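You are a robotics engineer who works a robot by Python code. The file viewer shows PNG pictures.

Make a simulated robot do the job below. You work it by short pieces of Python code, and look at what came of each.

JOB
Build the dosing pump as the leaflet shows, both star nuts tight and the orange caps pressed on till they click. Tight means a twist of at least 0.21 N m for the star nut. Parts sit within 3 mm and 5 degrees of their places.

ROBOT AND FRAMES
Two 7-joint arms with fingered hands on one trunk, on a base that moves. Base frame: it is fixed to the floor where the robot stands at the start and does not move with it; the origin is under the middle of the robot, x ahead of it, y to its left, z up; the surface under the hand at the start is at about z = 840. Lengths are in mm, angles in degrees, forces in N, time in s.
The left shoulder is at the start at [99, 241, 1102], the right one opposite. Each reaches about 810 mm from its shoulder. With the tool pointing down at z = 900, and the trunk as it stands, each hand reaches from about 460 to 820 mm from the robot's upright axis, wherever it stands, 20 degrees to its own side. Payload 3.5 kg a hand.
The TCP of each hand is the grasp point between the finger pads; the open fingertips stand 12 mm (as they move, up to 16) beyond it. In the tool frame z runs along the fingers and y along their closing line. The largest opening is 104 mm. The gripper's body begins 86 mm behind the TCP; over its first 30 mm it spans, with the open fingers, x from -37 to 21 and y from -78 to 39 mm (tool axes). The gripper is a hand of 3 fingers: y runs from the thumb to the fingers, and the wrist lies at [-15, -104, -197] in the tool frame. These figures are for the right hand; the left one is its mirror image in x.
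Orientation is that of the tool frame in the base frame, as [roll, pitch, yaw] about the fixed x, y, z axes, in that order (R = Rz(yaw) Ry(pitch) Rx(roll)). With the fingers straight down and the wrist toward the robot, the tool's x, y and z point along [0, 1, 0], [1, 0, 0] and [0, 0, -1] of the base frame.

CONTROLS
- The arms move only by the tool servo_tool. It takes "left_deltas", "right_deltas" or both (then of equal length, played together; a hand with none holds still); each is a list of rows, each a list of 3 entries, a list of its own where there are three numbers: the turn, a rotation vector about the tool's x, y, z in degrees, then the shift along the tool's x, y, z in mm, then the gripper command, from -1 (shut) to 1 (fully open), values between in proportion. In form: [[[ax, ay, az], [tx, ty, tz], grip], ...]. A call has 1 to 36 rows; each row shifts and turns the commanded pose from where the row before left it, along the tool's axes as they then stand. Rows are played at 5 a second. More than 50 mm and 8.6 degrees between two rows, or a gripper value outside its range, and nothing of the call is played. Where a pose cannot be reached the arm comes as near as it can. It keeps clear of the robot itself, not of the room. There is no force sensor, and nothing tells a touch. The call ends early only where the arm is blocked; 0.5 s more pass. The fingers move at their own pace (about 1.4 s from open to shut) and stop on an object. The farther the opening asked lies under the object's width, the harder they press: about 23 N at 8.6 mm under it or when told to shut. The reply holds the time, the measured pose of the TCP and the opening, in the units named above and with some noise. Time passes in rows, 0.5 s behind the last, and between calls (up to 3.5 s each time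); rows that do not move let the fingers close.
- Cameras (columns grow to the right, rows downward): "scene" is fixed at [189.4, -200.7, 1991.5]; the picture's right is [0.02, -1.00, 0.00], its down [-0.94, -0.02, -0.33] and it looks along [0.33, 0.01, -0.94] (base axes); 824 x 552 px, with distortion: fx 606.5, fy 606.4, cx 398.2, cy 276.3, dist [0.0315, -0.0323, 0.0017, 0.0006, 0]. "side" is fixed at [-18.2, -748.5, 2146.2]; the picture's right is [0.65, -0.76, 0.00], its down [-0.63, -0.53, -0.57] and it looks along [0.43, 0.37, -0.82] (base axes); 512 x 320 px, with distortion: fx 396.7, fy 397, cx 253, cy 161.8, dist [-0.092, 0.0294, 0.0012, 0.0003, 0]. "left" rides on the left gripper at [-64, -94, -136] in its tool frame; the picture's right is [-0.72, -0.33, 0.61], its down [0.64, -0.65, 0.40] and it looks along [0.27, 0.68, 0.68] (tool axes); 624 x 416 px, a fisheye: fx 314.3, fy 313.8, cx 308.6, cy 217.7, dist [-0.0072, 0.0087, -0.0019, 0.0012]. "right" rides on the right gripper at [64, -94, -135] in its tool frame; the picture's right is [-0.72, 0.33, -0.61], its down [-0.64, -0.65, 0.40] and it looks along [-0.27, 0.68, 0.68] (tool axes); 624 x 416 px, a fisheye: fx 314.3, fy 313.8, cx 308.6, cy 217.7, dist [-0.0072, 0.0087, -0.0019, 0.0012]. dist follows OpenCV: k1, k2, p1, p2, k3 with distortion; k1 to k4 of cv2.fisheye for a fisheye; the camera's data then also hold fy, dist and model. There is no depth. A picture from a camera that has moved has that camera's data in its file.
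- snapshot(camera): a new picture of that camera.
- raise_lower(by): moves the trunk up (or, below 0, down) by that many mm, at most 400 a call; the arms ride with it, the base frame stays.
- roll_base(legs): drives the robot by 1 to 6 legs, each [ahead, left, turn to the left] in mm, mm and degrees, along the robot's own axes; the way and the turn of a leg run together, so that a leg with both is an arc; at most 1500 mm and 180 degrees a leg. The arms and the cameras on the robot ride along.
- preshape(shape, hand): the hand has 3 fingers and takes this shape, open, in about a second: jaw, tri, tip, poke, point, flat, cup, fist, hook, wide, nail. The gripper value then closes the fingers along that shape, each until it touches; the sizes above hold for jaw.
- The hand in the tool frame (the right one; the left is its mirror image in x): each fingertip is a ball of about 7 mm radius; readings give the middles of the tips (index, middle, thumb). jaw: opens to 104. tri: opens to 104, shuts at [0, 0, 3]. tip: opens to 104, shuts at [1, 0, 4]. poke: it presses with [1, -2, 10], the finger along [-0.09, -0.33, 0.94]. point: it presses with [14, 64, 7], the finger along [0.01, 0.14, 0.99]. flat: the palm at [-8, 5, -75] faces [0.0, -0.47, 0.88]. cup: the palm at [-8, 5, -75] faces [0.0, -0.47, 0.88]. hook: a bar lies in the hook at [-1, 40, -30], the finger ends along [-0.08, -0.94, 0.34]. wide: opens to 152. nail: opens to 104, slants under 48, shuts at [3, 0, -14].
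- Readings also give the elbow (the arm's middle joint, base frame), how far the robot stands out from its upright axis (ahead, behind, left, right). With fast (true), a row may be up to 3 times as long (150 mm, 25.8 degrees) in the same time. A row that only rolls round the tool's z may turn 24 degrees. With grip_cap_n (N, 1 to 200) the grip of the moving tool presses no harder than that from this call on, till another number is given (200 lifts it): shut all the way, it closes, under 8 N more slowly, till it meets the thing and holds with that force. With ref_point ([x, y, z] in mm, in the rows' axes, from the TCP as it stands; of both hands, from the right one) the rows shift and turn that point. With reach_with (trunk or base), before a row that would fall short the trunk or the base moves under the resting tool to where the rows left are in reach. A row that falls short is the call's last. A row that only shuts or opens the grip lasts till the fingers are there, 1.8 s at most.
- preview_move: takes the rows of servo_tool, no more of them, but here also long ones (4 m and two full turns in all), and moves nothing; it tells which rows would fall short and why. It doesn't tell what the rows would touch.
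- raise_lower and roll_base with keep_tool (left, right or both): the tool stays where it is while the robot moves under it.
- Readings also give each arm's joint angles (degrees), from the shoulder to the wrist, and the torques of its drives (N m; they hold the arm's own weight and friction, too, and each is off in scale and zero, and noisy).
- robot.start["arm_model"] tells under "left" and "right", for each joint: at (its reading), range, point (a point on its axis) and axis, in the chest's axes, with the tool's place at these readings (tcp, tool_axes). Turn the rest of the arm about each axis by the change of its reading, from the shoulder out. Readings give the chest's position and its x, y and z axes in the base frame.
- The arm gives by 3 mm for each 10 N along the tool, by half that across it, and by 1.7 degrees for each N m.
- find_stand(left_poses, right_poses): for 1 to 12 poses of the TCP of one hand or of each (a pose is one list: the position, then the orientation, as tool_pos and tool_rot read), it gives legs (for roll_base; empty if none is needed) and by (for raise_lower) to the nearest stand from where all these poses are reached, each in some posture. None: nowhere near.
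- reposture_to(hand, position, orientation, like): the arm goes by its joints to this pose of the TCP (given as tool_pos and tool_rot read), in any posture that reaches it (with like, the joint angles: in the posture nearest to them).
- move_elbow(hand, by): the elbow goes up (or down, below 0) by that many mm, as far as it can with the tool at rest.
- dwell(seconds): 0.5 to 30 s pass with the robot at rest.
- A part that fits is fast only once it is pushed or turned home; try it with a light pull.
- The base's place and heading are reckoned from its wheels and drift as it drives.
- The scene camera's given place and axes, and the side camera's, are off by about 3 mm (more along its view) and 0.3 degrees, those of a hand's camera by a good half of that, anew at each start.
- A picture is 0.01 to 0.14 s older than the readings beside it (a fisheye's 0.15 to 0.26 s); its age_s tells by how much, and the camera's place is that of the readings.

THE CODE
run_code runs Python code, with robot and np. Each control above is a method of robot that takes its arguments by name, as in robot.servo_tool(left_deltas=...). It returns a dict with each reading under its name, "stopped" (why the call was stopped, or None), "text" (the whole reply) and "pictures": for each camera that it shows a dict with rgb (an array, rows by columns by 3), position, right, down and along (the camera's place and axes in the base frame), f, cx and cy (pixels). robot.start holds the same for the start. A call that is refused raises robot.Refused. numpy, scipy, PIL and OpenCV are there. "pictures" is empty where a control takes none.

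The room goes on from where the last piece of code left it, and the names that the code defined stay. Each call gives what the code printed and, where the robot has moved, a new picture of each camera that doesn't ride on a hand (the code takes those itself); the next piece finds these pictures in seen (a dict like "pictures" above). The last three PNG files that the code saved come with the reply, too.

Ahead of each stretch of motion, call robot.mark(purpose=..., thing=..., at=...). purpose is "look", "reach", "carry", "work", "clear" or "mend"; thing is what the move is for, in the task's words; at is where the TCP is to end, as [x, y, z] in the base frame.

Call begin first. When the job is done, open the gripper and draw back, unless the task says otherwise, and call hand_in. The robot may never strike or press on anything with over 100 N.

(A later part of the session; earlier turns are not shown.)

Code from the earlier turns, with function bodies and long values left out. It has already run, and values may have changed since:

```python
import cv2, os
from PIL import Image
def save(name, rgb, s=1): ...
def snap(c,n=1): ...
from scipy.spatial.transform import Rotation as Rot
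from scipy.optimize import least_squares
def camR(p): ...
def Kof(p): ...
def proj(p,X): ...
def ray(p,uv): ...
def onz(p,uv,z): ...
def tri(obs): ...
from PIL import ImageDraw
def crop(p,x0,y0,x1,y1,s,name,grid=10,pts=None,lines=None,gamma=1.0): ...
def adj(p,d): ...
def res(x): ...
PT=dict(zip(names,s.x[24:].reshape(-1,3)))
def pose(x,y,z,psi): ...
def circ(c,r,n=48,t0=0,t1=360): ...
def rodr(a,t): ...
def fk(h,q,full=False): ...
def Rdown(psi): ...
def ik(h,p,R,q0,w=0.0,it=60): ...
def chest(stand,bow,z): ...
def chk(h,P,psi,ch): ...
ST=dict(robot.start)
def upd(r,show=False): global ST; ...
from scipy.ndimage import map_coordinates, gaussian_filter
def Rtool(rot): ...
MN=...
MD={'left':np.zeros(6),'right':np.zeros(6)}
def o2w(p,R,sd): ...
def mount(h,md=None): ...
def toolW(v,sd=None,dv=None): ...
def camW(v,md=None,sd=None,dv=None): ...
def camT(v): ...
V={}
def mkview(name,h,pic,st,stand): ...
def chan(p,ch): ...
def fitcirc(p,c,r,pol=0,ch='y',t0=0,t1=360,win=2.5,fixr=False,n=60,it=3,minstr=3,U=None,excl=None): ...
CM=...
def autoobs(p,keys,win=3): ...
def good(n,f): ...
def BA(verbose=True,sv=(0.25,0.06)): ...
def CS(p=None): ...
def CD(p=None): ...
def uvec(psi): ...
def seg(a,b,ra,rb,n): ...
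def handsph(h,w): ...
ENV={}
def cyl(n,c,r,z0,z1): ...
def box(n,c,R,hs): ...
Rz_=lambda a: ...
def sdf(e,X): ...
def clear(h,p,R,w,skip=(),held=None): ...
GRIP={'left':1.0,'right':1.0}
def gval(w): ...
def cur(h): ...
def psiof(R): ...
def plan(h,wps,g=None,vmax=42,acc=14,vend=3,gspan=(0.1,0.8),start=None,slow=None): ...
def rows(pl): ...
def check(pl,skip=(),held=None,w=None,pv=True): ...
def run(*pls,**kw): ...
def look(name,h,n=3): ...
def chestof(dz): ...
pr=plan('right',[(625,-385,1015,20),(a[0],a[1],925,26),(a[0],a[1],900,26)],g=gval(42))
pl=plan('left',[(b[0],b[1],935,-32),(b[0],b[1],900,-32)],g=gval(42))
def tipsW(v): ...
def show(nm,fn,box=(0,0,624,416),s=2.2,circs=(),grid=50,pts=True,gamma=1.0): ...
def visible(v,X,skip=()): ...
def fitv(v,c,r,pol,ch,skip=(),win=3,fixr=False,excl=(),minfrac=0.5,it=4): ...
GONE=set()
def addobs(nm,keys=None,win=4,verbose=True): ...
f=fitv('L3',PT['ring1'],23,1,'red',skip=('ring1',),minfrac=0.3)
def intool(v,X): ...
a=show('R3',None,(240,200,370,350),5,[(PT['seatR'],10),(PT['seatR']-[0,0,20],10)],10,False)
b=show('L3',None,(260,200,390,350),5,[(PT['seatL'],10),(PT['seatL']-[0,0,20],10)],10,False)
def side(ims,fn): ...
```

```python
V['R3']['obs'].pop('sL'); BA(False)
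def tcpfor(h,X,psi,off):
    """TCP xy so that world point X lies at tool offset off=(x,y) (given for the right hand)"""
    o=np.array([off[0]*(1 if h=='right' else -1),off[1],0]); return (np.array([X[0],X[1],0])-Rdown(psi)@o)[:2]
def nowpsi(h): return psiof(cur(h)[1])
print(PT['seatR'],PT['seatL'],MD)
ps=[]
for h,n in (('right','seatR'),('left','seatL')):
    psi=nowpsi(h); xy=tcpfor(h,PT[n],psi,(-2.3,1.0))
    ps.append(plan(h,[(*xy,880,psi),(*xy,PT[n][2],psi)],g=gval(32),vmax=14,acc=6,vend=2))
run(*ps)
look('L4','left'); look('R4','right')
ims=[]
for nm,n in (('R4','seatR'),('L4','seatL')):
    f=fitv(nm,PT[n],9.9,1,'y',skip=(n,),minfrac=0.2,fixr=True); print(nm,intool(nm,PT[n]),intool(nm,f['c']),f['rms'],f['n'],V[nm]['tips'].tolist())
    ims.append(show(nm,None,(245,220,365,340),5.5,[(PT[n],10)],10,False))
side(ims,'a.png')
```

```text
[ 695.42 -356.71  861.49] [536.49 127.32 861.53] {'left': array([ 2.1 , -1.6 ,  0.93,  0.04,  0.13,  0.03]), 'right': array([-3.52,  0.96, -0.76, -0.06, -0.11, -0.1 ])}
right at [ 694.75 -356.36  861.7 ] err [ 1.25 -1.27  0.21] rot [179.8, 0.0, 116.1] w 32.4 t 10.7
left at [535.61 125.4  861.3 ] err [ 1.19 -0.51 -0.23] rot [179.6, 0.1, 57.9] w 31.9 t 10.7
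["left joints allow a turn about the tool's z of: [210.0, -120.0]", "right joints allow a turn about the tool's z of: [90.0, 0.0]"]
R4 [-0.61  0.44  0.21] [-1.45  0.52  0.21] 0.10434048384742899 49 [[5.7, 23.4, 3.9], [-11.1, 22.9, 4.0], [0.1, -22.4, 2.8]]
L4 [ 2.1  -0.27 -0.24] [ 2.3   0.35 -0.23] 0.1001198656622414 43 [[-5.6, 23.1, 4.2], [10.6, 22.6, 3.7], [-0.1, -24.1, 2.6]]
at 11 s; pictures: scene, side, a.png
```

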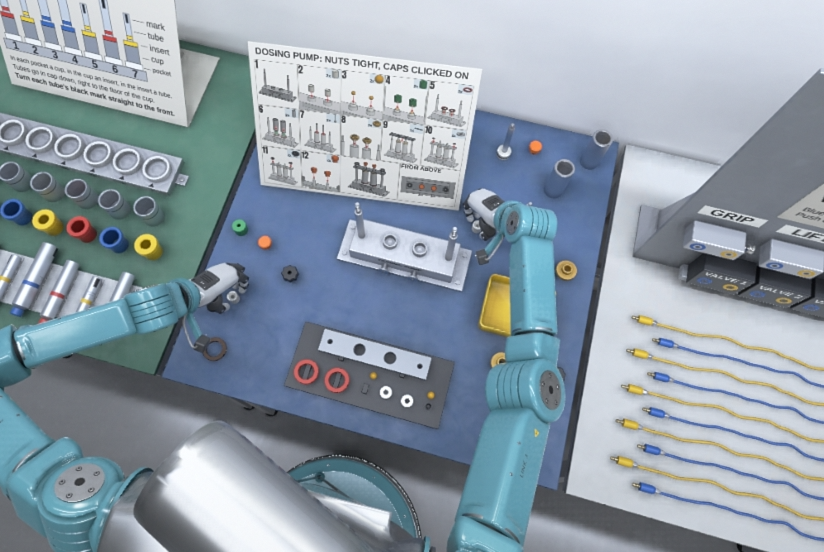

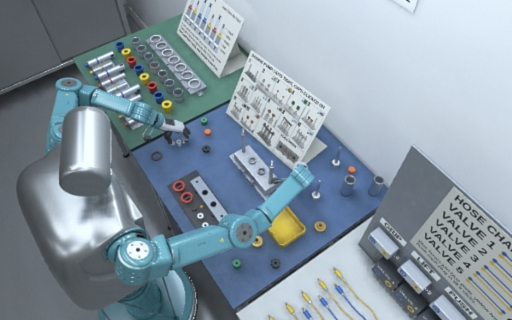

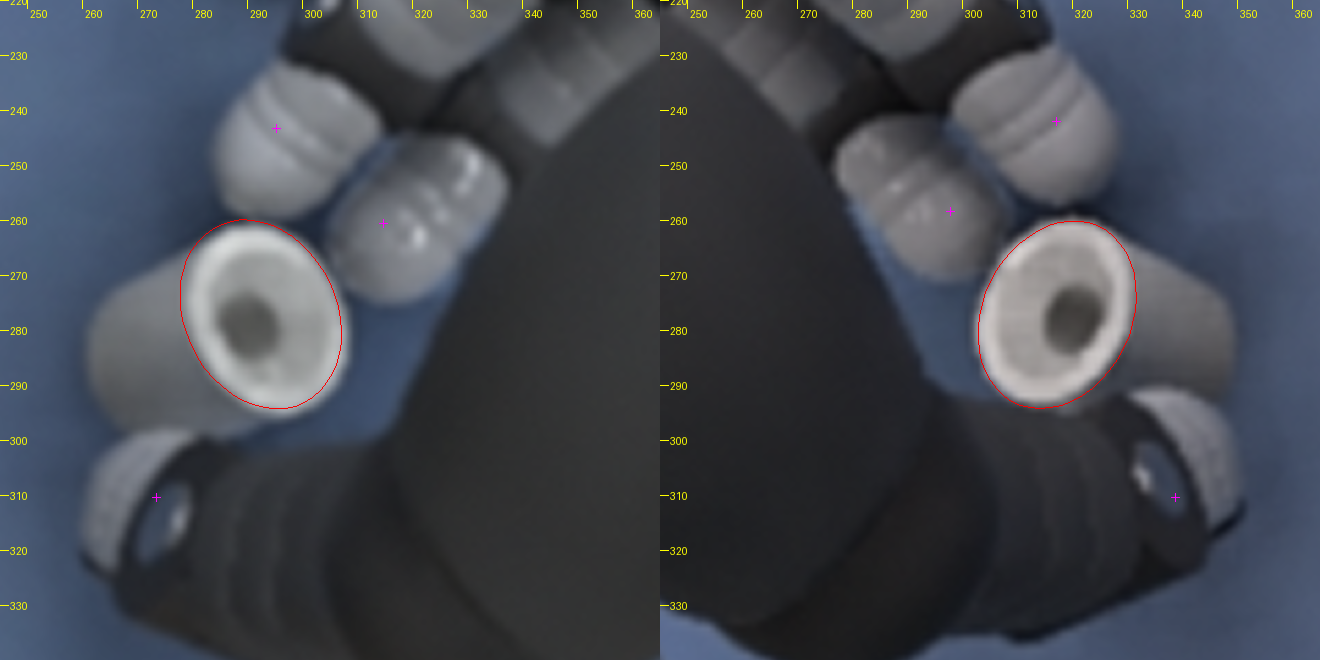

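```python
look('L4b','left'); look('R4b','right')
for nm,n in (('R4','seatR'),('R4b','seatR'),('L4','seatL'),('L4b','seatL')):
    f=fitv(nm,PT[n],9.9,1,'y',skip=(n,),minfrac=0.2,fixr=True); print(nm,intool(nm,f['c']),f['uv'],V[nm]['pic']['position'])
def grip(hs,g,cap=None,n=1):
    kw={h+'_deltas':[[[0,0,0],[0,0,0],g]]*n for h in hs}
    if cap: kw['grip_cap_n']=cap
    r=upd(robot.servo_tool(**kw))
    for h in hs: GRIP[h]=g; print(h,'w',ST[h+'_width'],ST[h+'_fingertips'],cur(h)[0],ST[h+'_tool_rot'],'t',ST['time'])
    return r
r=grip(['left','right'],-1,7)
print([l for l in r['text'].split('\n') if l.split(':')[0] not in robot.start])
look('L5','left'); look('R5','right')
ims=[]
for nm,n in (('R5','seatR'),('L5','seatL')):
    f=fitv(nm,PT[n],9.9,1,'y',skip=(n,),minfrac=0.2,fixr=True); print(nm,intool(nm,PT[n]),intool(nm,f['c']),f['rms'],f['n'],f['uv'])
    ims.append(show(nm,None,(245,220,365,340),5.5,[(f['c'],10),(f['c']-[0,0,20],10)],10,False))
side(ims,'a.png')
```

```text
R4 [-1.45  0.52  0.21] [294.01 277.74] [ 582.4 -340.   998.2]
R4b [-1.46  0.54  0.21] [294.03 277.71] [ 582.4 -340.   998.2]
L4 [ 2.3   0.35 -0.23] [316.15 276.4 ] [421.2 123.4 996.7]
L4b [ 2.28  0.34 -0.23] [316.17 276.39] [421.2 123.4 996.7]
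left w 12.6 [[-6.5, 12.9, 3.5], [11.1, 12.8, 3.1], [-1.3, -15.1, 2.6]] [535.61 125.4  861.5 ] [179.7, 0.2, 57.9] t 12.0
right w 14.5 [[6.4, 13.4, 4.4], [-10.6, 9.2, 4.0], [0.1, -19.2, 2.7]] [ 694.45 -356.86  861.5 ] [179.9, 0.1, 116.1] t 12.0
["left joints allow a turn about the tool's z of: [210.0, -120.0]", "right joints allow a turn about the tool's z of: [90.0, 0.0]"]
R5 [-0.3   0.93  0.01] [-0.08 -0.58  0.01] 0.5720270596241828 12 [291.7  277.72]
L5 [ 2.1  -0.28 -0.04] [ 2.44 -2.17 -0.05] 0.19860380652475204 20 [317.7  280.06]
at 12 s; pictures: scene, side, a.png
```

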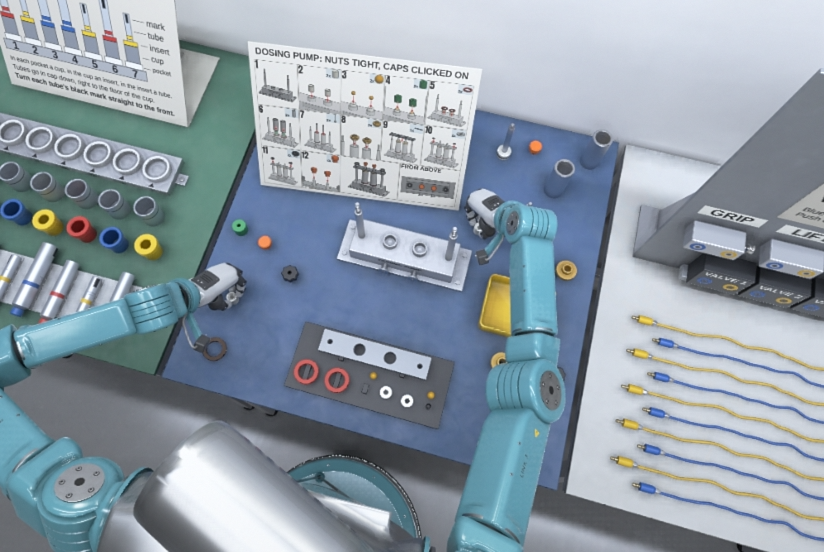

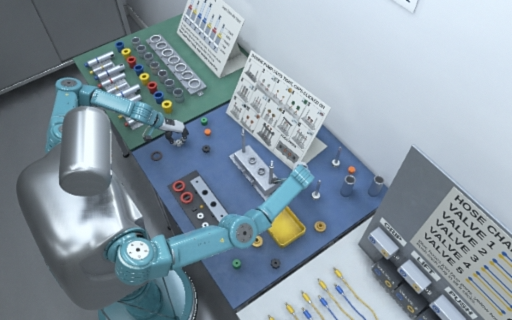

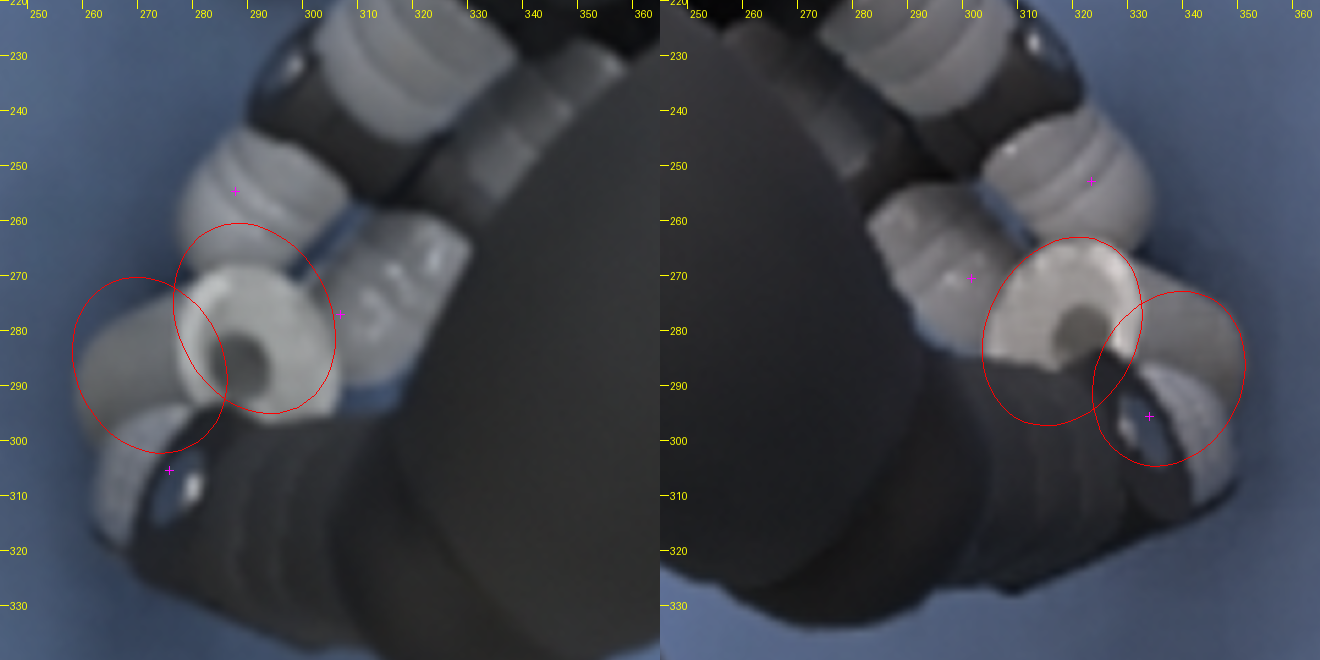

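```python
look('L5b','left'); look('R5b','right')
ims=[crop(V[nm]['pic'],*bx,8,None,grid=10) for nm,bx in (('R5b',(250,245,330,325)),('L5b',(285,245,365,325)))]
side(ims,'a.png')
```

```text
at 12 s; pictures: a.png
```

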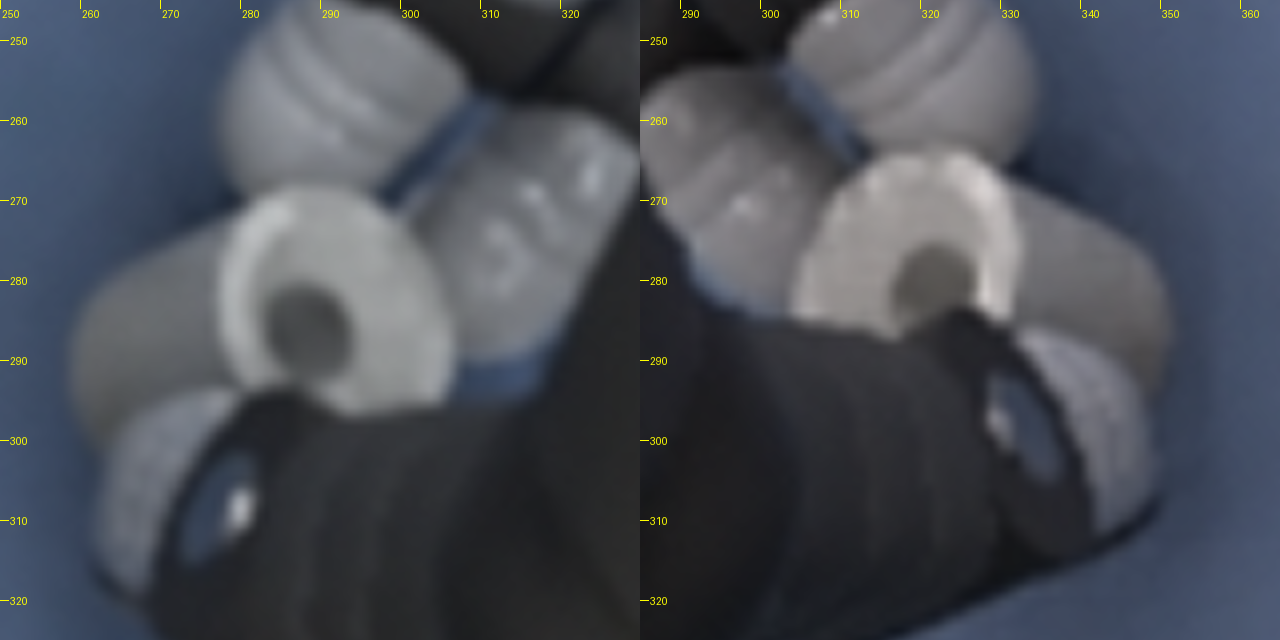

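```python
def revpts(cam,model,x,n=48):
    c=x[:3]; Rm=Rot.from_rotvec(np.radians([x[3],x[4],0])).as_matrix(); o=Rm.T@(cam['position']-c); out=[]
    az=np.arctan2(o[1],o[0]); dist=np.hypot(o[0],o[1])
    for k,ft in enumerate(model):
        if ft[0]=='c':
            _,r,dz,pol,ch,vis=ft[:6]; half=np.arccos(min(r/dist,1))
            if vis=='all': t=np.linspace(0,2*np.pi,n,endpoint=False)
            elif vis=='near': t=az+np.linspace(-half,half,n//2)*0.93
            elif vis=='far': t=az+np.pi+np.linspace(-1,1,n//2)*(np.pi-half)*0.93
            else: t=az+np.radians(np.linspace(vis[0],vis[1],max(6,int(n*abs(vis[1]-vis[0])/360))))
            e=np.stack([np.cos(t),np.sin(t),0*t],1); X=e*r+[0,0,dz]; T_=np.stack([-np.sin(t),np.cos(t),0*t],1)
        else:
            _,r,z0,z1,pol,ch=ft[:6]; half=np.arccos(min(r/dist,1)); m=max(6,int(abs(z1-z0)/1.5)); sides=ft[6] if len(ft)>6 else (-1,1)
            t=np.repeat(az+half*np.array(sides),m); e=np.stack([np.cos(t),np.sin(t),0*t],1); X=e*r; X[:,2]=np.tile(np.linspace(z0,z1,m),len(sides)); T_=np.tile([0,0,1.],(len(t),1))
        out.append((k,X,T_,e,pol,ch))
    return out
def fitrev(cam,model,x0,sig=(50,50,0.01,0.01,0.01),win=3,dark=None,polys=(),free=(),it=5,minstr=3,vis=None,wfin=1.3):
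    """x0=(cx,cy,cz,tiltx,tilty); free: list of (feature idx,'r'|'z') to fit too"""
    x0=np.array(x0,float); x=x0.copy(); ex=np.zeros(len(free)); sig=np.array(sig,float); chs={}
    bad=np.zeros(cam['rgb'].shape[:2],np.uint8)
    if dark: bad|=(chan(cam,'y')<dark).astype(np.uint8); bad=cv2.dilate(cv2.morphologyEx(bad,cv2.MORPH_OPEN,np.ones((7,7),np.uint8)),np.ones((7,7),np.uint8))
    for pl in polys: cv2.fillPoly(bad,[np.array(pl,np.int32)],1)
    def world(x,ex,k,X,e):
        X=X.copy()
        for (kk,ty),d in zip(free,ex):
            if k in np.atleast_1d(kk): X=X+(e*d if ty=='r' else np.array([0,0,d]))
        return X@Rot.from_rotvec(np.radians([x[3],x[4],0])).as_matrix().T+x[:3]
    for i in range(it):
        w_=max(wfin,win*0.6**i); Ms=[]; Rm=Rot.from_rotvec(np.radians([x[3],x[4],0])).as_matrix()
        for k,X,T_,e,pol,ch in revpts(cam,model,x):
            if ch not in chs: chs[ch]=chan(cam,ch)
            Xw=world(x,ex,k,X,e); u=proj(cam,Xw); tg=proj(cam,Xw+0.05*T_@Rm.T)-u; tg/=np.linalg.norm(tg,axis=1,keepdims=True)
            nr=np.stack([tg[:,1],-tg[:,0]],1); nr*=np.sign(((proj(cam,Xw+0.05*e@Rm.T)-u)*nr).sum(1))[:,None]
            s=np.arange(-w_-1,w_+1.01,0.05); Q=u[:,None]+s[None,:,None]*nr[:,None]
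            pr=map_coordinates(chs[ch],[Q[...,1],Q[...,0]],order=3,mode='nearest'); g=-gaussian_filter(pr,(0,8),order=(0,1),mode='nearest')*20
            g=(np.abs(g) if pol==0 else g*pol)[:,20:-20]; ss=s[20:-20]; j=g.argmax(1); st_=g.max(1); m=u+ss[j][:,None]*nr
            ui=np.clip(np.round(u).astype(int),0,[bad.shape[1]-1,bad.shape[0]-1])
            ok=(j>0)&(j<len(ss)-1)&(st_>minstr)&(bad[ui[:,1],ui[:,0]]==0)&(u.min(1)>2)&(u[:,0]<bad.shape[1]-3)&(u[:,1]<bad.shape[0]-3)
            if vis is not None: ok&=vis(Xw)
            Ms.append((k,X[ok],e[ok],m[ok],nr[ok]))
        def f(z):
            return np.concatenate([((proj(cam,world(z[:5],z[5:],k,X,e))-m)*nr).sum(1)/0.3 for k,X,e,m,nr in Ms if len(X)]+[(z[:5]-x0)/sig,z[5:]/5])
        N=sum(len(m[1]) for m in Ms)
        if N<6: return None
        def loss(z2):
            rho=np.stack([np.log1p(z2),1/(1+z2),-1/(1+z2)**2]); rho[0,N:]=z2[N:]; rho[1,N:]=1; rho[2,N:]=0; return rho
        so=least_squares(f,np.r_[x,ex],loss=loss,x_scale=np.r_[np.minimum(sig,1),np.ones(len(ex))]); x=so.x[:5]; ex=so.x[5:]
    J=so.jac; sd=np.sqrt(np.diag(np.linalg.pinv(J.T@J)))
    lines=[]
    for k,X,T_,e,pol,ch in revpts(cam,model,x):
        u=proj(cam,world(x,ex,k,X,e))
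        if model[k][0]=='c': lines.append(np.vstack([u,u[:1]]) if model[k][5]=='all' else u)
        else: lines+=np.split(u,len(model[k][6]) if len(model[k])>6 else 2)
    Rm=Rot.from_rotvec(np.radians([x[3],x[4],0])).as_matrix()
    return dict(x=x,ex=ex,sd=sd,rms=0.3*float(np.sqrt(np.median(so.fun[:N]**2))),n=[len(m[1]) for m in Ms],m=np.vstack([m[3] for m in Ms]),lines=lines,axis=Rm[:,2],cam=cam)
def drawfit(fs,s=8,pad=12,box=None,gamma=1.0):
    fs=fs if isinstance(fs,(list,tuple)) else [fs]; L=sum([f['lines'] for f in fs],[]); A=np.vstack(L)
    if box is None: box=(int(A[:,0].min()-pad),int(A[:,1].min()-pad),int(A[:,0].max()+pad),int(A[:,1].max()+pad))
    im=crop(fs[0]['cam'],*box,s,None,grid=10,lines=L,gamma=gamma); d=ImageDraw.Draw(im)
    for f in fs:
        for q in f['m']: x=(q[0]-box[0])*s;y=(q[1]-box[1])*s; d.ellipse([x-1.2,y-1.2,x+1.2,y+1.2],fill=(0,255,0))
    return im
SEAT=[('c',9.9,-0.3,1,'y','far'),('c',9.6,0,1,'y','near'),('c',3.5,-3.5,-1,'y','all'),('c',10,-19.6,0,'r','near'),('s',10,-18,-3,1,'r')]
ims=[]
for nm,n in (('R4b','seatR'),('L4b','seatL')):
    f=fitrev(camW(V[nm]),SEAT,np.r_[PT[n],0,0],free=[(0,'r'),(1,'r'),(2,'r'),(2,'z'),(3,'z')],dark=45,win=2.5); print(nm,intool(nm,f['x'][:3]),f['ex'],f['rms'],f['n']); ims.append(drawfit(f))
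side(ims,'a.png')
```

```text
R4b [-1.66  0.79  0.21] [-0.01  0.6   0.24 -0.57 -1.  ] 0.1411440785633316 [24, 24, 48, 17, 13]
L4b [ 2.33  0.49 -0.23] [ 0.01  0.32  0.29 -0.37 -0.5 ] 0.10509499316111692 [24, 23, 48, 16, 11]
at 12 s; pictures: a.png
```

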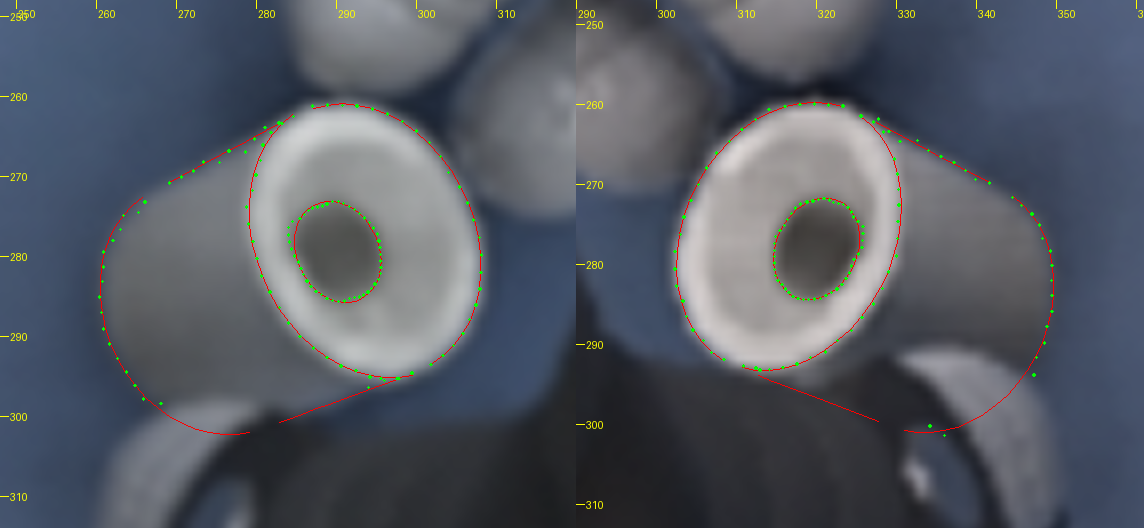

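```python
SEAT=[('c',9.9,-0.3,1,'y','far'),('c',10.0,0,1,'y','near'),('c',3.75,-3.95,-1,'y','all'),('c',10,-20.3,0,'r','near'),('s',10,-18,-3,1,'r')]
def fromtool(v,x):
    p,R=toolW(V[v] if isinstance(v,str) else v); return p+R@np.array(x,float)
def axtool(v,f): 
    p,R=toolW(V[v]); a=R.T@f['axis']; return np.degrees(np.arctan2(a[:2],-a[2]))
TH={'right':[(255,302),(268,292),(282,291),(292,295),(330,293),(330,340),(255,340)],'left':[(285,283),(316,285),(325,281),(345,286),(355,300),(355,340),(285,340)]}
ims=[]
for nm,g in (('R5b',(-1,-4.5,0)),('L5b',(2.4,-2.1,0))):
    f=fitrev(camW(V[nm]),SEAT,np.r_[fromtool(nm,g),0,0],sig=(20,20,0.5,10,10),dark=45,polys=[TH[V[nm]['hand']]],win=3); print(nm,intool(nm,f['x'][:3]),axtool(nm,f),f['sd'],f['rms'],f['n'],'bottom',intool(nm,f['x'][:3]-20.3*f['axis'])); ims.append(drawfit(f))
side(ims,'a.png')
```

```text
R5b [-2.5  -3.84  0.25] [0.6  0.41] [0.3  0.07 0.38 0.45 0.53] 0.15272670247513442 [18, 12, 45, 11, 10] bottom [-2.71 -3.98 20.54]
L5b [ 2.7  -1.71  0.34] [-0.49  0.51] [0.37 0.08 0.43 0.55 0.74] 0.22406585466167256 [15, 10, 26, 11, 10] bottom [ 2.87 -1.89 20.63]
at 12 s; pictures: a.png
```

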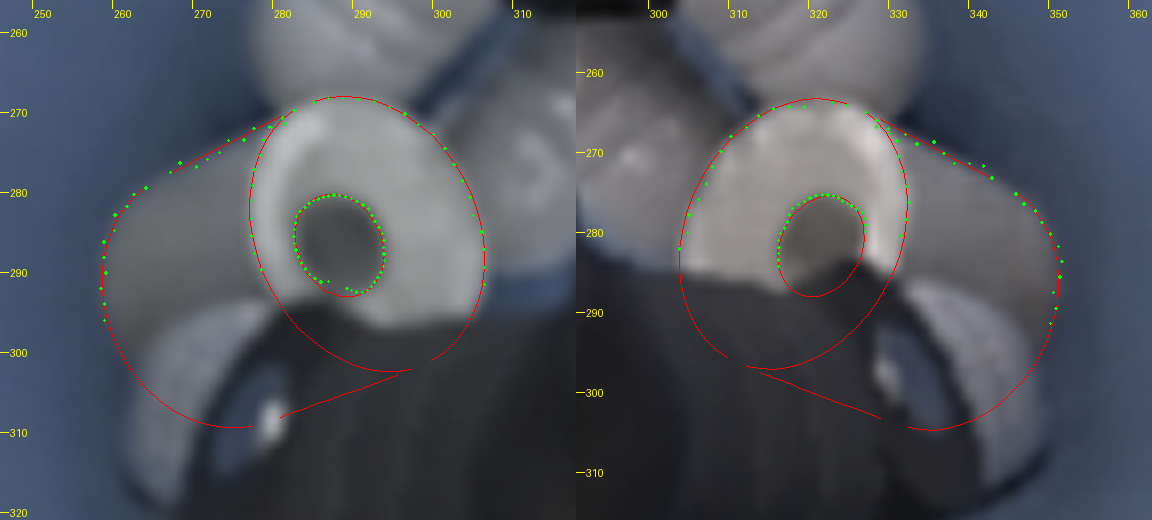

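```python
EST={}
def startof(h,k=0.5):
    p,R=cur(h)
    if h in EST and np.linalg.norm(EST[h][0]-p)<4:
        pe,Re=EST[h]; return pe+k*(p-pe), Rot.from_rotvec(k*Rot.from_matrix(R@Re.T).as_rotvec()).as_matrix()@Re
    return p,R
_plan=plan
def plan(h,wps,**kw):
    kw.setdefault('start',startof(h)); return _plan(h,wps,**kw)
def run(*pls,**kw):
    rr={pl['h']:rows(pl) for pl in pls}; n=max(len(x) for x in rr.values())
    for h in rr: rr[h]+= [[[0,0,0],[0,0,0],rr[h][-1][2]]]*(n-len(rr[h]))
    for i in range(0,n,36):
        r=upd(robot.servo_tool(**{h+'_deltas':x[i:i+36] for h,x in rr.items()},**kw))
        if r['stopped']: break
    for pl in pls:
        h=pl['h']; GRIP[h]=float(pl['gs'][-1]); p,R=cur(h); EST[h]=pl['poses'][-1]
        print(h,'at',p,'err',p-pl['poses'][-1][0],'rot',ST[h+'_tool_rot'],'w',ST[h+'_width'],'t',ST['time'])
    extra=[l for l in r['text'].split('\n') if l.split(':')[0] not in robot.start and 'joints allow' not in l]
    if extra: print(extra)
    return r
EST['right']=(cur('right')[0],Rdown(26.1)); EST['left']=(cur('left')[0],Rdown(-32.1))
for n in ('seatL','seatR'): ENV.pop(n); GONE.add(n)
def heldcyl(x,y,r,z0,z1):
    t=np.radians(np.arange(0,360,45)); zs=np.linspace(z0+2,z1-2,max(2,int((z1-z0)/15)+1))
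    return np.array([(x+(r-2)*np.cos(a),y+(r-2)*np.sin(a),z,2) for a in t for z in zs])
psi=-12; xy=tcpfor('right',PT['sR'],psi,(-2.6,-3.9)); p0=cur('right')[0]
pr=plan('right',[(p0[0],p0[1],900,26),(672,-350,1020,22),(640,-295,1070,8),(*xy,1020,psi),(*xy,931,psi)],slow=(20,12))
check(pr,held=heldcyl(-2.5,-3.9,10,0,20.5),w=16,skip=('table',))
p0=cur('left')[0]
pl=plan('left',[(p0[0],p0[1],890,-32),(575,15,1040,-28)])
check(pl,held=heldcyl(2.7,-1.8,10,0,20.5),w=16,skip=('table',))
```

```text
right 18 rows; clearance [(6.3, 'sR', 17, 43), (19.0, 'pRst', 17, 31), (20.0, 'block', 17, 43), (31.5, 'leaflet', 0, 5)]
    every row is in reach
left 9 rows; clearance [(62.6, 'brown', 0, 21), (74.9, 'nutL', 0, 4), (83.4, 'capL', 0, 15), (121.3, 'pLst', 8, 5)]
    every row is in reach
at 12 s; pictures: scene, side
```

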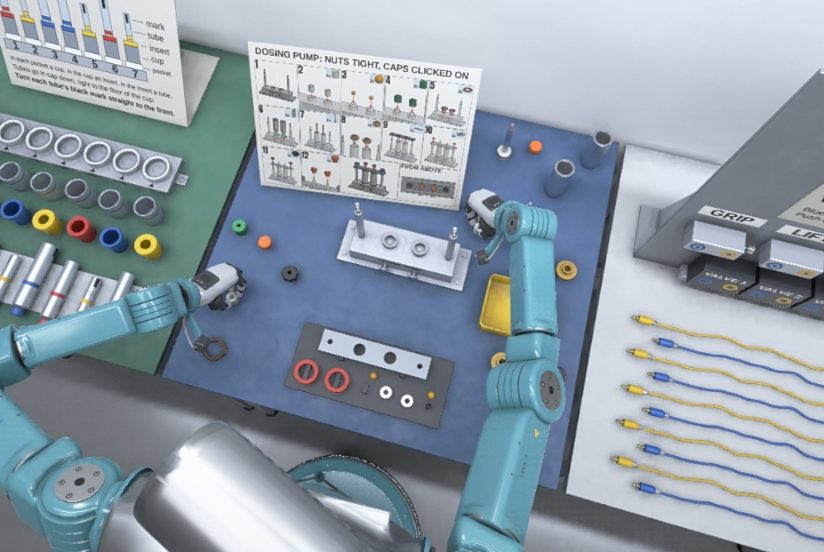

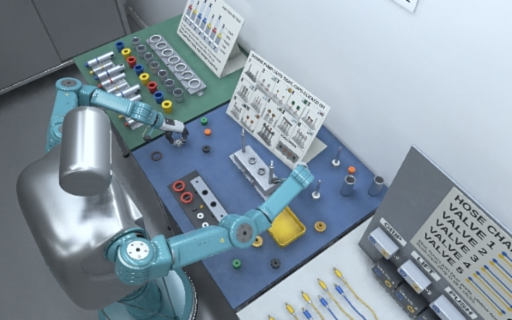

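```python
from scipy.ndimage import gaussian_filter1d
def check(pl,skip=(),held=None,w=None,pv=True):
    P_=np.array([np.r_[pl['start'][0],psiof(pl['start'][1])]]+[np.r_[q,psiof(R)] for q,R in pl['poses']]); P_[:,3]=np.degrees(np.unwrap(np.radians(P_[:,3])))
    G=np.r_[GRIP[pl['h']],pl['gs']]; t=np.arange(0,len(P_)-1+1e-9,1/3); Q=np.stack([np.interp(t,np.arange(len(P_)),P_[:,k]) for k in range(4)],1); G=np.interp(t,np.arange(len(P_)),G)
    Q2=gaussian_filter1d(Q,2.2,axis=0,mode='nearest'); best={}
    for QQ in (Q,Q2):
        for i,(q,g) in enumerate(zip(QQ,G)):
            for d,n,j in clear(pl['h'],q[:3],Rdown(q[3]),(g+1)*52 if w is None else w,skip,held)[:3]:
                if n not in best or d<best[n][0]: best[n]=(d,n,round(i/3,1),j)
    out=sorted(best.values())[:4]; txt=''
    if pv: txt=robot.preview_move(**{pl['h']+'_deltas':rows(pl)[:36]})['text'].split('\n')[0]
    print(pl['h'],len(pl['gs']),'rows; clearance',out,txt)
    return out[0][0], (not pv) or txt.startswith('every')
p0=cur('right')[0]
pr=plan('right',[(p0[0],p0[1],900,26),(675,-352,1025,22),(642,-295,1075,8),(*xy,1025,psi),(*xy,953,psi)],slow=(15,14))
c=check(pr,held=heldcyl(-2.5,-3.9,10,0,20.5),w=16,skip=('table',))
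if c[0]>12 and c[1]:
    robot.mark(purpose='carry',thing='white valve seat',at=[xy[0],xy[1],915])
    run(pr,pl)
    look('R6','right'); look('L6','left')
    print(ST['right_fingertips'],ST['left_fingertips'])
    show('R6','a.png'); show('L6','b.png')
```

```text
right 17 rows; clearance [(21.0, 'pRst', 10.0, 53), (26.6, 'leaflet', 0.0, 5), (28.3, 'sR', 17.0, 43), (30.4, 'pRs', 0.0, 37)] every row is in reach
right at [ 629.31 -234.18  953.5 ] err [-1.47  1.74  0.5 ] rot [179.9, -0.1, 78.1] w 12.5 t 15.7
left at [ 573.24   14.91 1040.  ] err [-1.76 -0.09  0.  ] rot [179.7, -0.2, 61.8] w 11.2 t 15.7
[[6.1, 10.2, 3.9], [-11.9, 9.6, 3.1], [0.7, -16.4, 2.7]] [[-6.3, 12.4, 4.6], [11.4, 12.5, 3.9], [-1.3, -15.1, 2.6]]
at 16 s; pictures: scene, side, a.png, b.png
```

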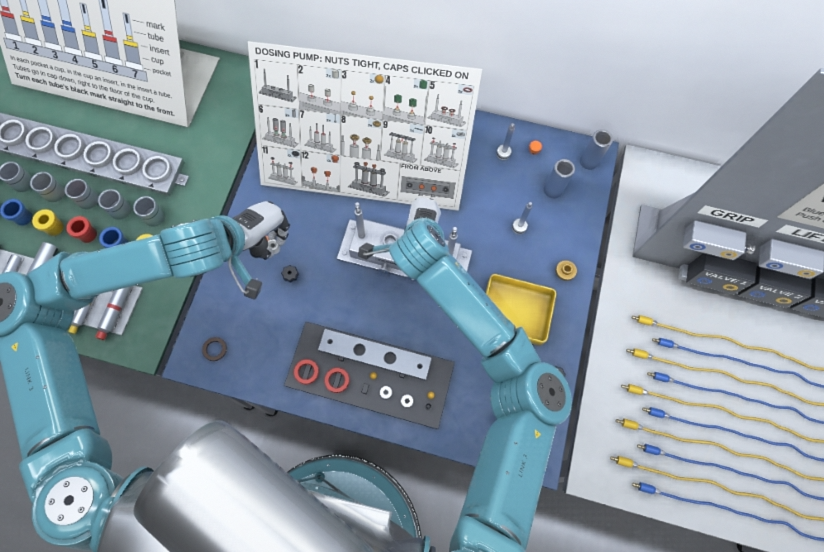

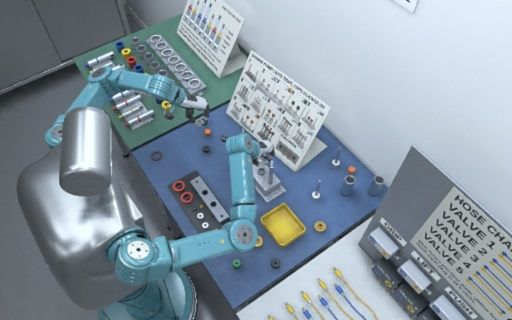

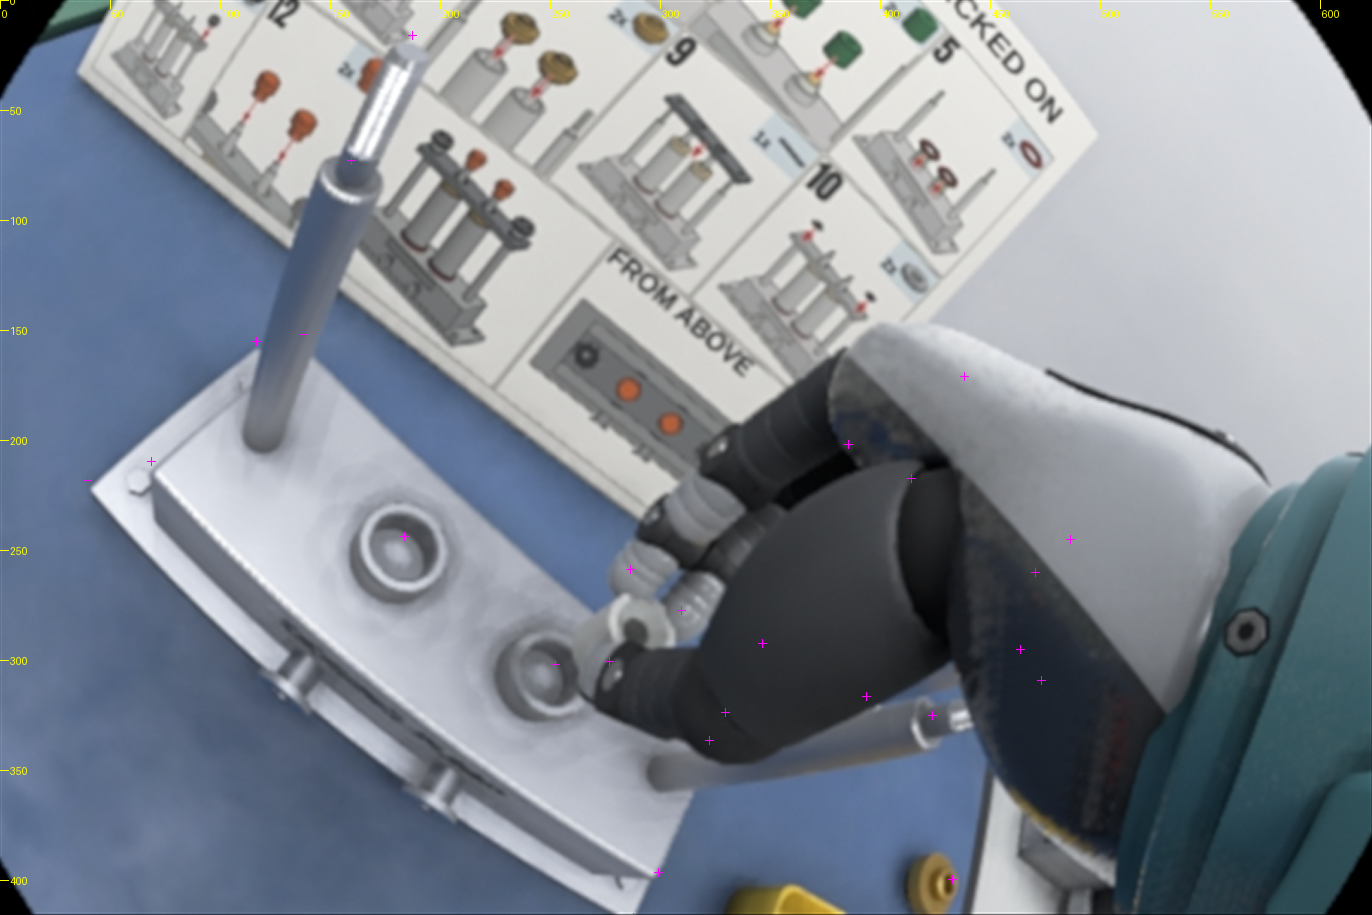

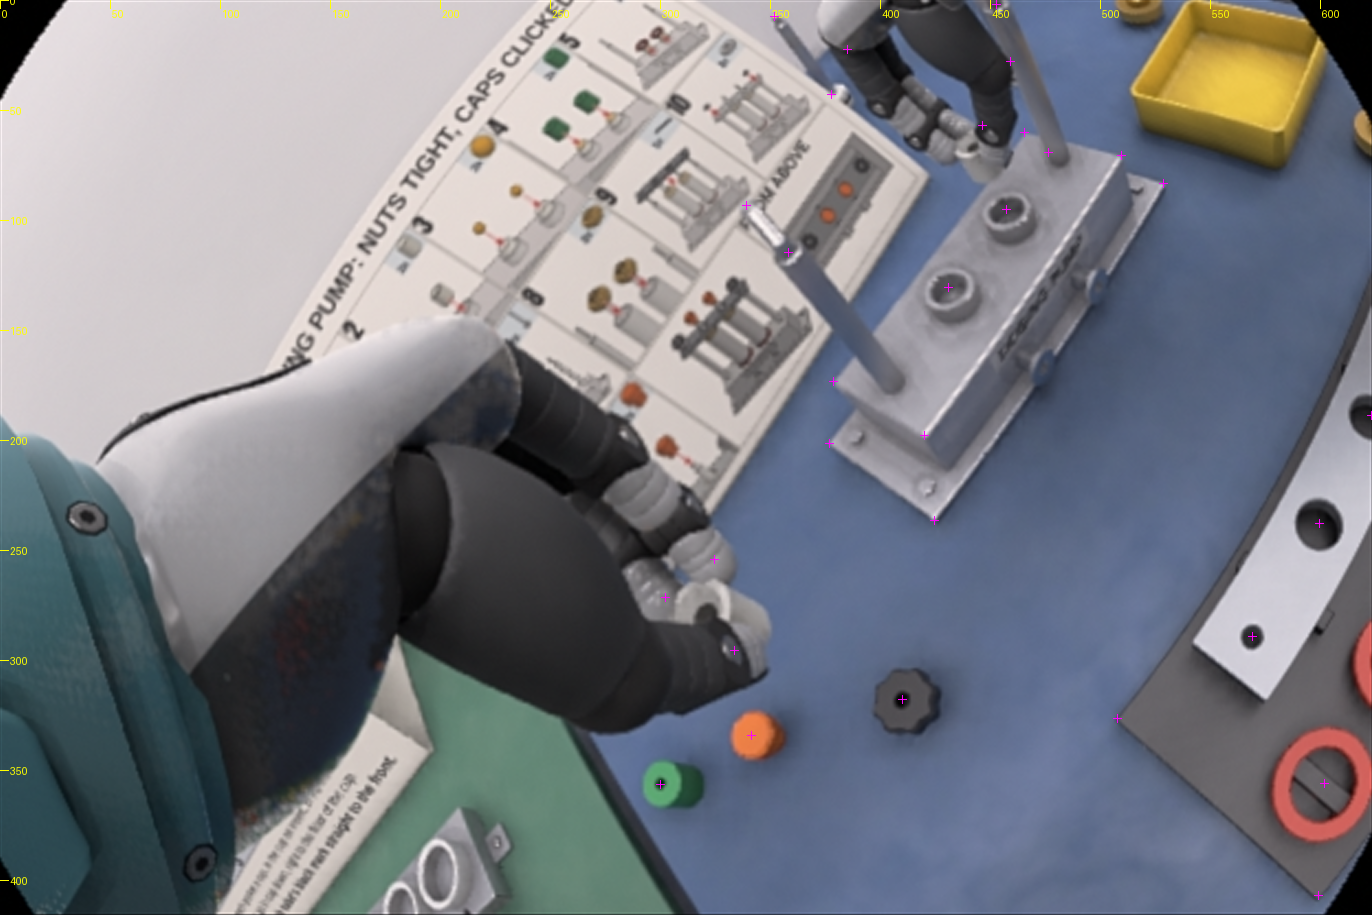

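```python
look('R6b','right'); look('L6b','left')
SOCK=[('c',10.6,-0.4,-1,'y','far'),('c',14,-11.5,0,'y','near')]
for nm in ('R6','R6b'):
    f=fitv(nm,PT['sL'],10.6,-1,'y',skip=('sL',),win=5); print(nm,f['uv'],f['c']-PT['sL'],f['r'],V[nm]['pic']['position'])
a=crop(V['R6b']['pic'],150,215,330,345,7,'a.png',grid=10)
b=crop(V['L6b']['pic'],410,40,500,160,9,'b.png',grid=10)
c=crop(V['R6b']['pic'],30,10,220,240,5,'c.png',grid=10)
```

```text
R6 [183.47 248.38] [-3.08 -0.9   0.  ] 10.852023745024884 [ 552.8 -151.6 1088.7]
R6b [183.46 248.38] [-3.08 -0.89  0.  ] 10.843226503144637 [ 552.8 -151.6 1088.7]
at 16 s; pictures: a.png, b.png, c.png
```

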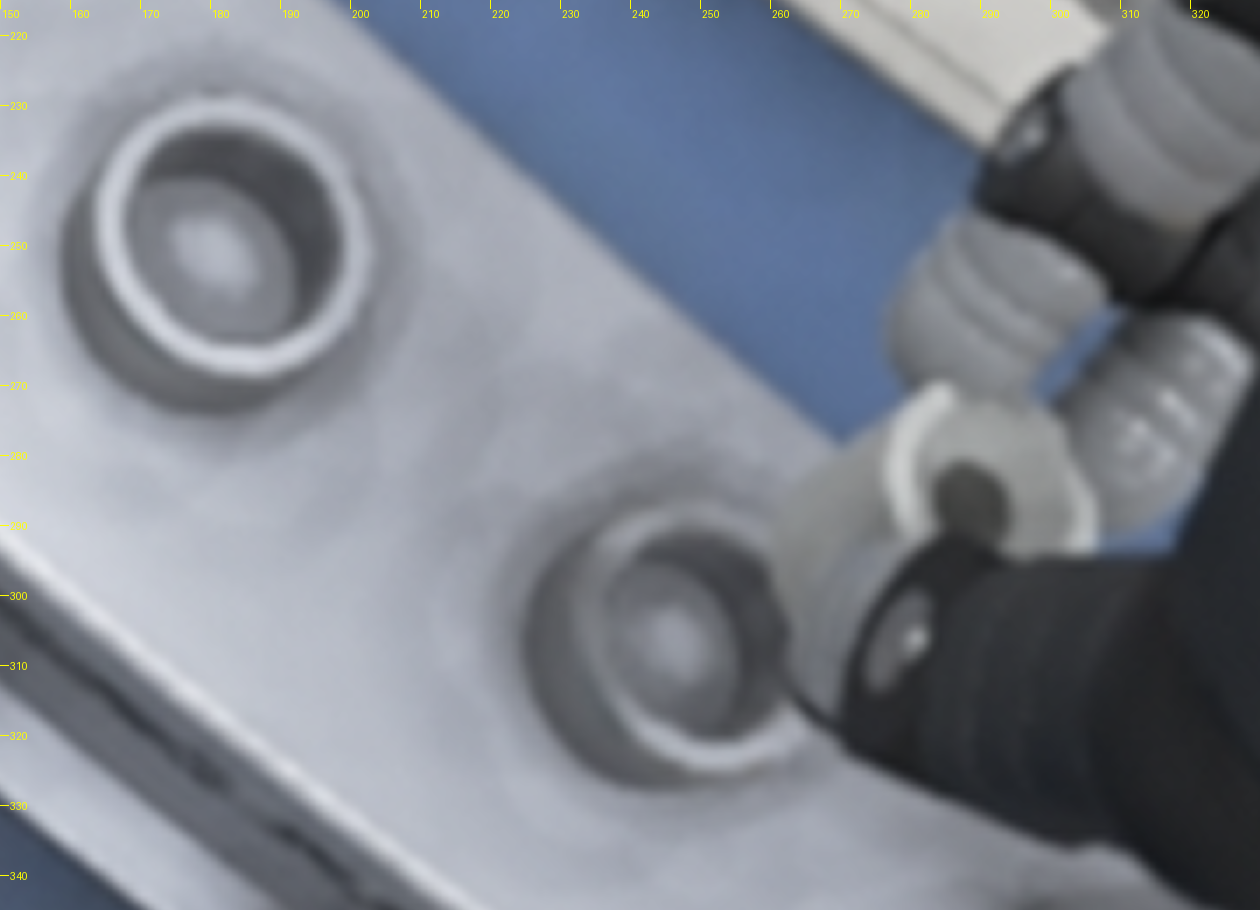

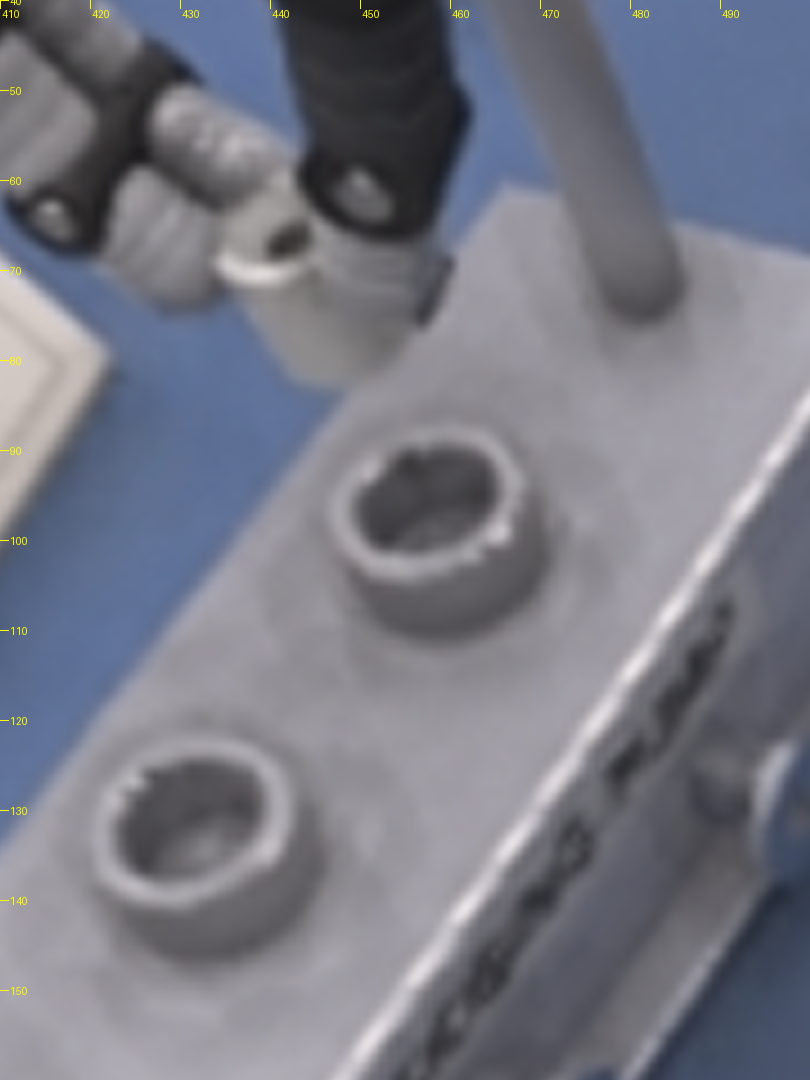

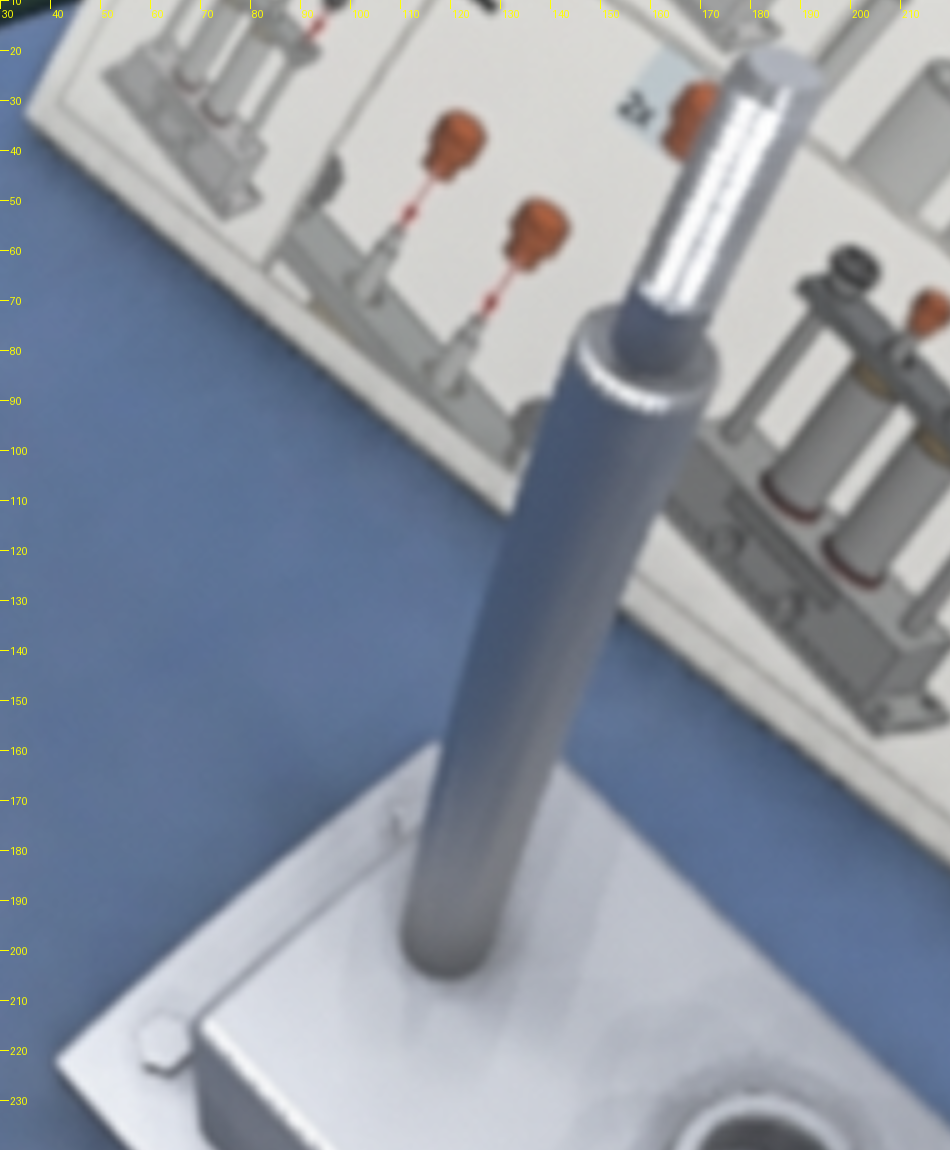

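```python
for nm,v in V.items():
    Rt=Rtool(v['tr']); t,Rc=MN[v['hand']]; d=Rt.T@(v['pic']['position']-v['tp'])-t
    print(nm,d.round(1),np.degrees(Rot.from_matrix((camR(v['pic'])@Rt).T@Rc).as_rotvec()).round(2))
SOCK=[('c',10.6,0,-1,'y','all'),('c',13.6,0,1,'y','near'),('c',14,-12,-1,'y','near'),('c',10.5,-12,1,'y',(130,230))]
c=camW(V['R6b'])
f=fitrev(c,SOCK,np.r_[PT['sL']+[-3.08,-0.9,0],0,0],free=[(0,'r'),(1,'r'),(2,'r'),((2,3),'z')],win=2); print(f['x'],f['ex'],f['rms'],f['n'])
FOOT=[('c',7,0,-1,'y','near'),('s',7,1,25,-1,'y')]
PT['pLf']=np.r_[PT['pLs'][:2],PT['sL'][2]-12]; PT['pRf']=np.r_[PT['pRs'][:2],PT['sL'][2]-12]
g=fitrev(c,FOOT,np.r_[PT['pLf']+[-3,-1,0],0,0],free=[((0,1),'r')],win=3); print(g['x'],g['ex'],g['rms'],g['n'])
side([drawfit(f),drawfit(g)],'a.png')
```

```text
L0 [ 0.3 -0.3 -0.2] [ 0.03 -0.1  -0.12]
R0 [0.5 1.5 0.2] [-0.    0.01 -0.06]
L1 [-0.1  0.2  1.1] [-0.02  0.11  0.12]
R1 [ 0.3  0.  -0.1] [ 0.01 -0.    0.06]
L2 [-0.3 -0.8  0.3] [-0.08  0.13  0.06]
R2 [ 0.8 -0.4 -1.9] [-0.02  0.1  -0.03]
L3 [0.7 0.3 0.5] [-0.05 -0.   -0.17]
R3 [-0.4 -0.7 -1.2] [ 0.02  0.06 -0.04]
L4 [ 0.6 -1.6 -0.5] [ 0.05  0.01 -0.03]
R4 [ 0.2 -0.3 -1.8] [ 0.06 -0.05 -0.12]
L4b [ 0.6 -1.6 -0.5] [ 0.05  0.01 -0.03]
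R4b [ 0.2 -0.3 -1.8] [ 0.06 -0.05 -0.12]
L5 [ 0.3 -1.9 -0.2] [-0.05  0.13 -0.02]
R5 [ 0.1 -0.4 -1.8] [-0.02  0.05 -0.07]
L5b [ 0.3 -1.9 -0.2] [-0.05  0.13 -0.02]
R5b [ 0.1 -0.4 -1.8] [-0.02  0.05 -0.07]
R6 [ 0.7  1.2 -0.2] [0.1  0.13 0.01]
L6 [-0.3 -0.4 -0.5] [ 0.12  0.05 -0.21]
R6b [ 0.7  1.2 -0.2] [0.1  0.13 0.01]
L6b [-0.3 -0.4 -0.5] [ 0.12  0.05 -0.21]
[ 638.51 -180.24  902.47   -0.      0.  ] [ 0.24 -0.17  0.09 -1.09] 0.10106038920821232 [48, 24, 24, 13]
[ 653.12 -124.84  890.47   -0.     -0.  ] [-0.19] 0.05042148549764569 [24, 32]
at 16 s; pictures: a.png
```

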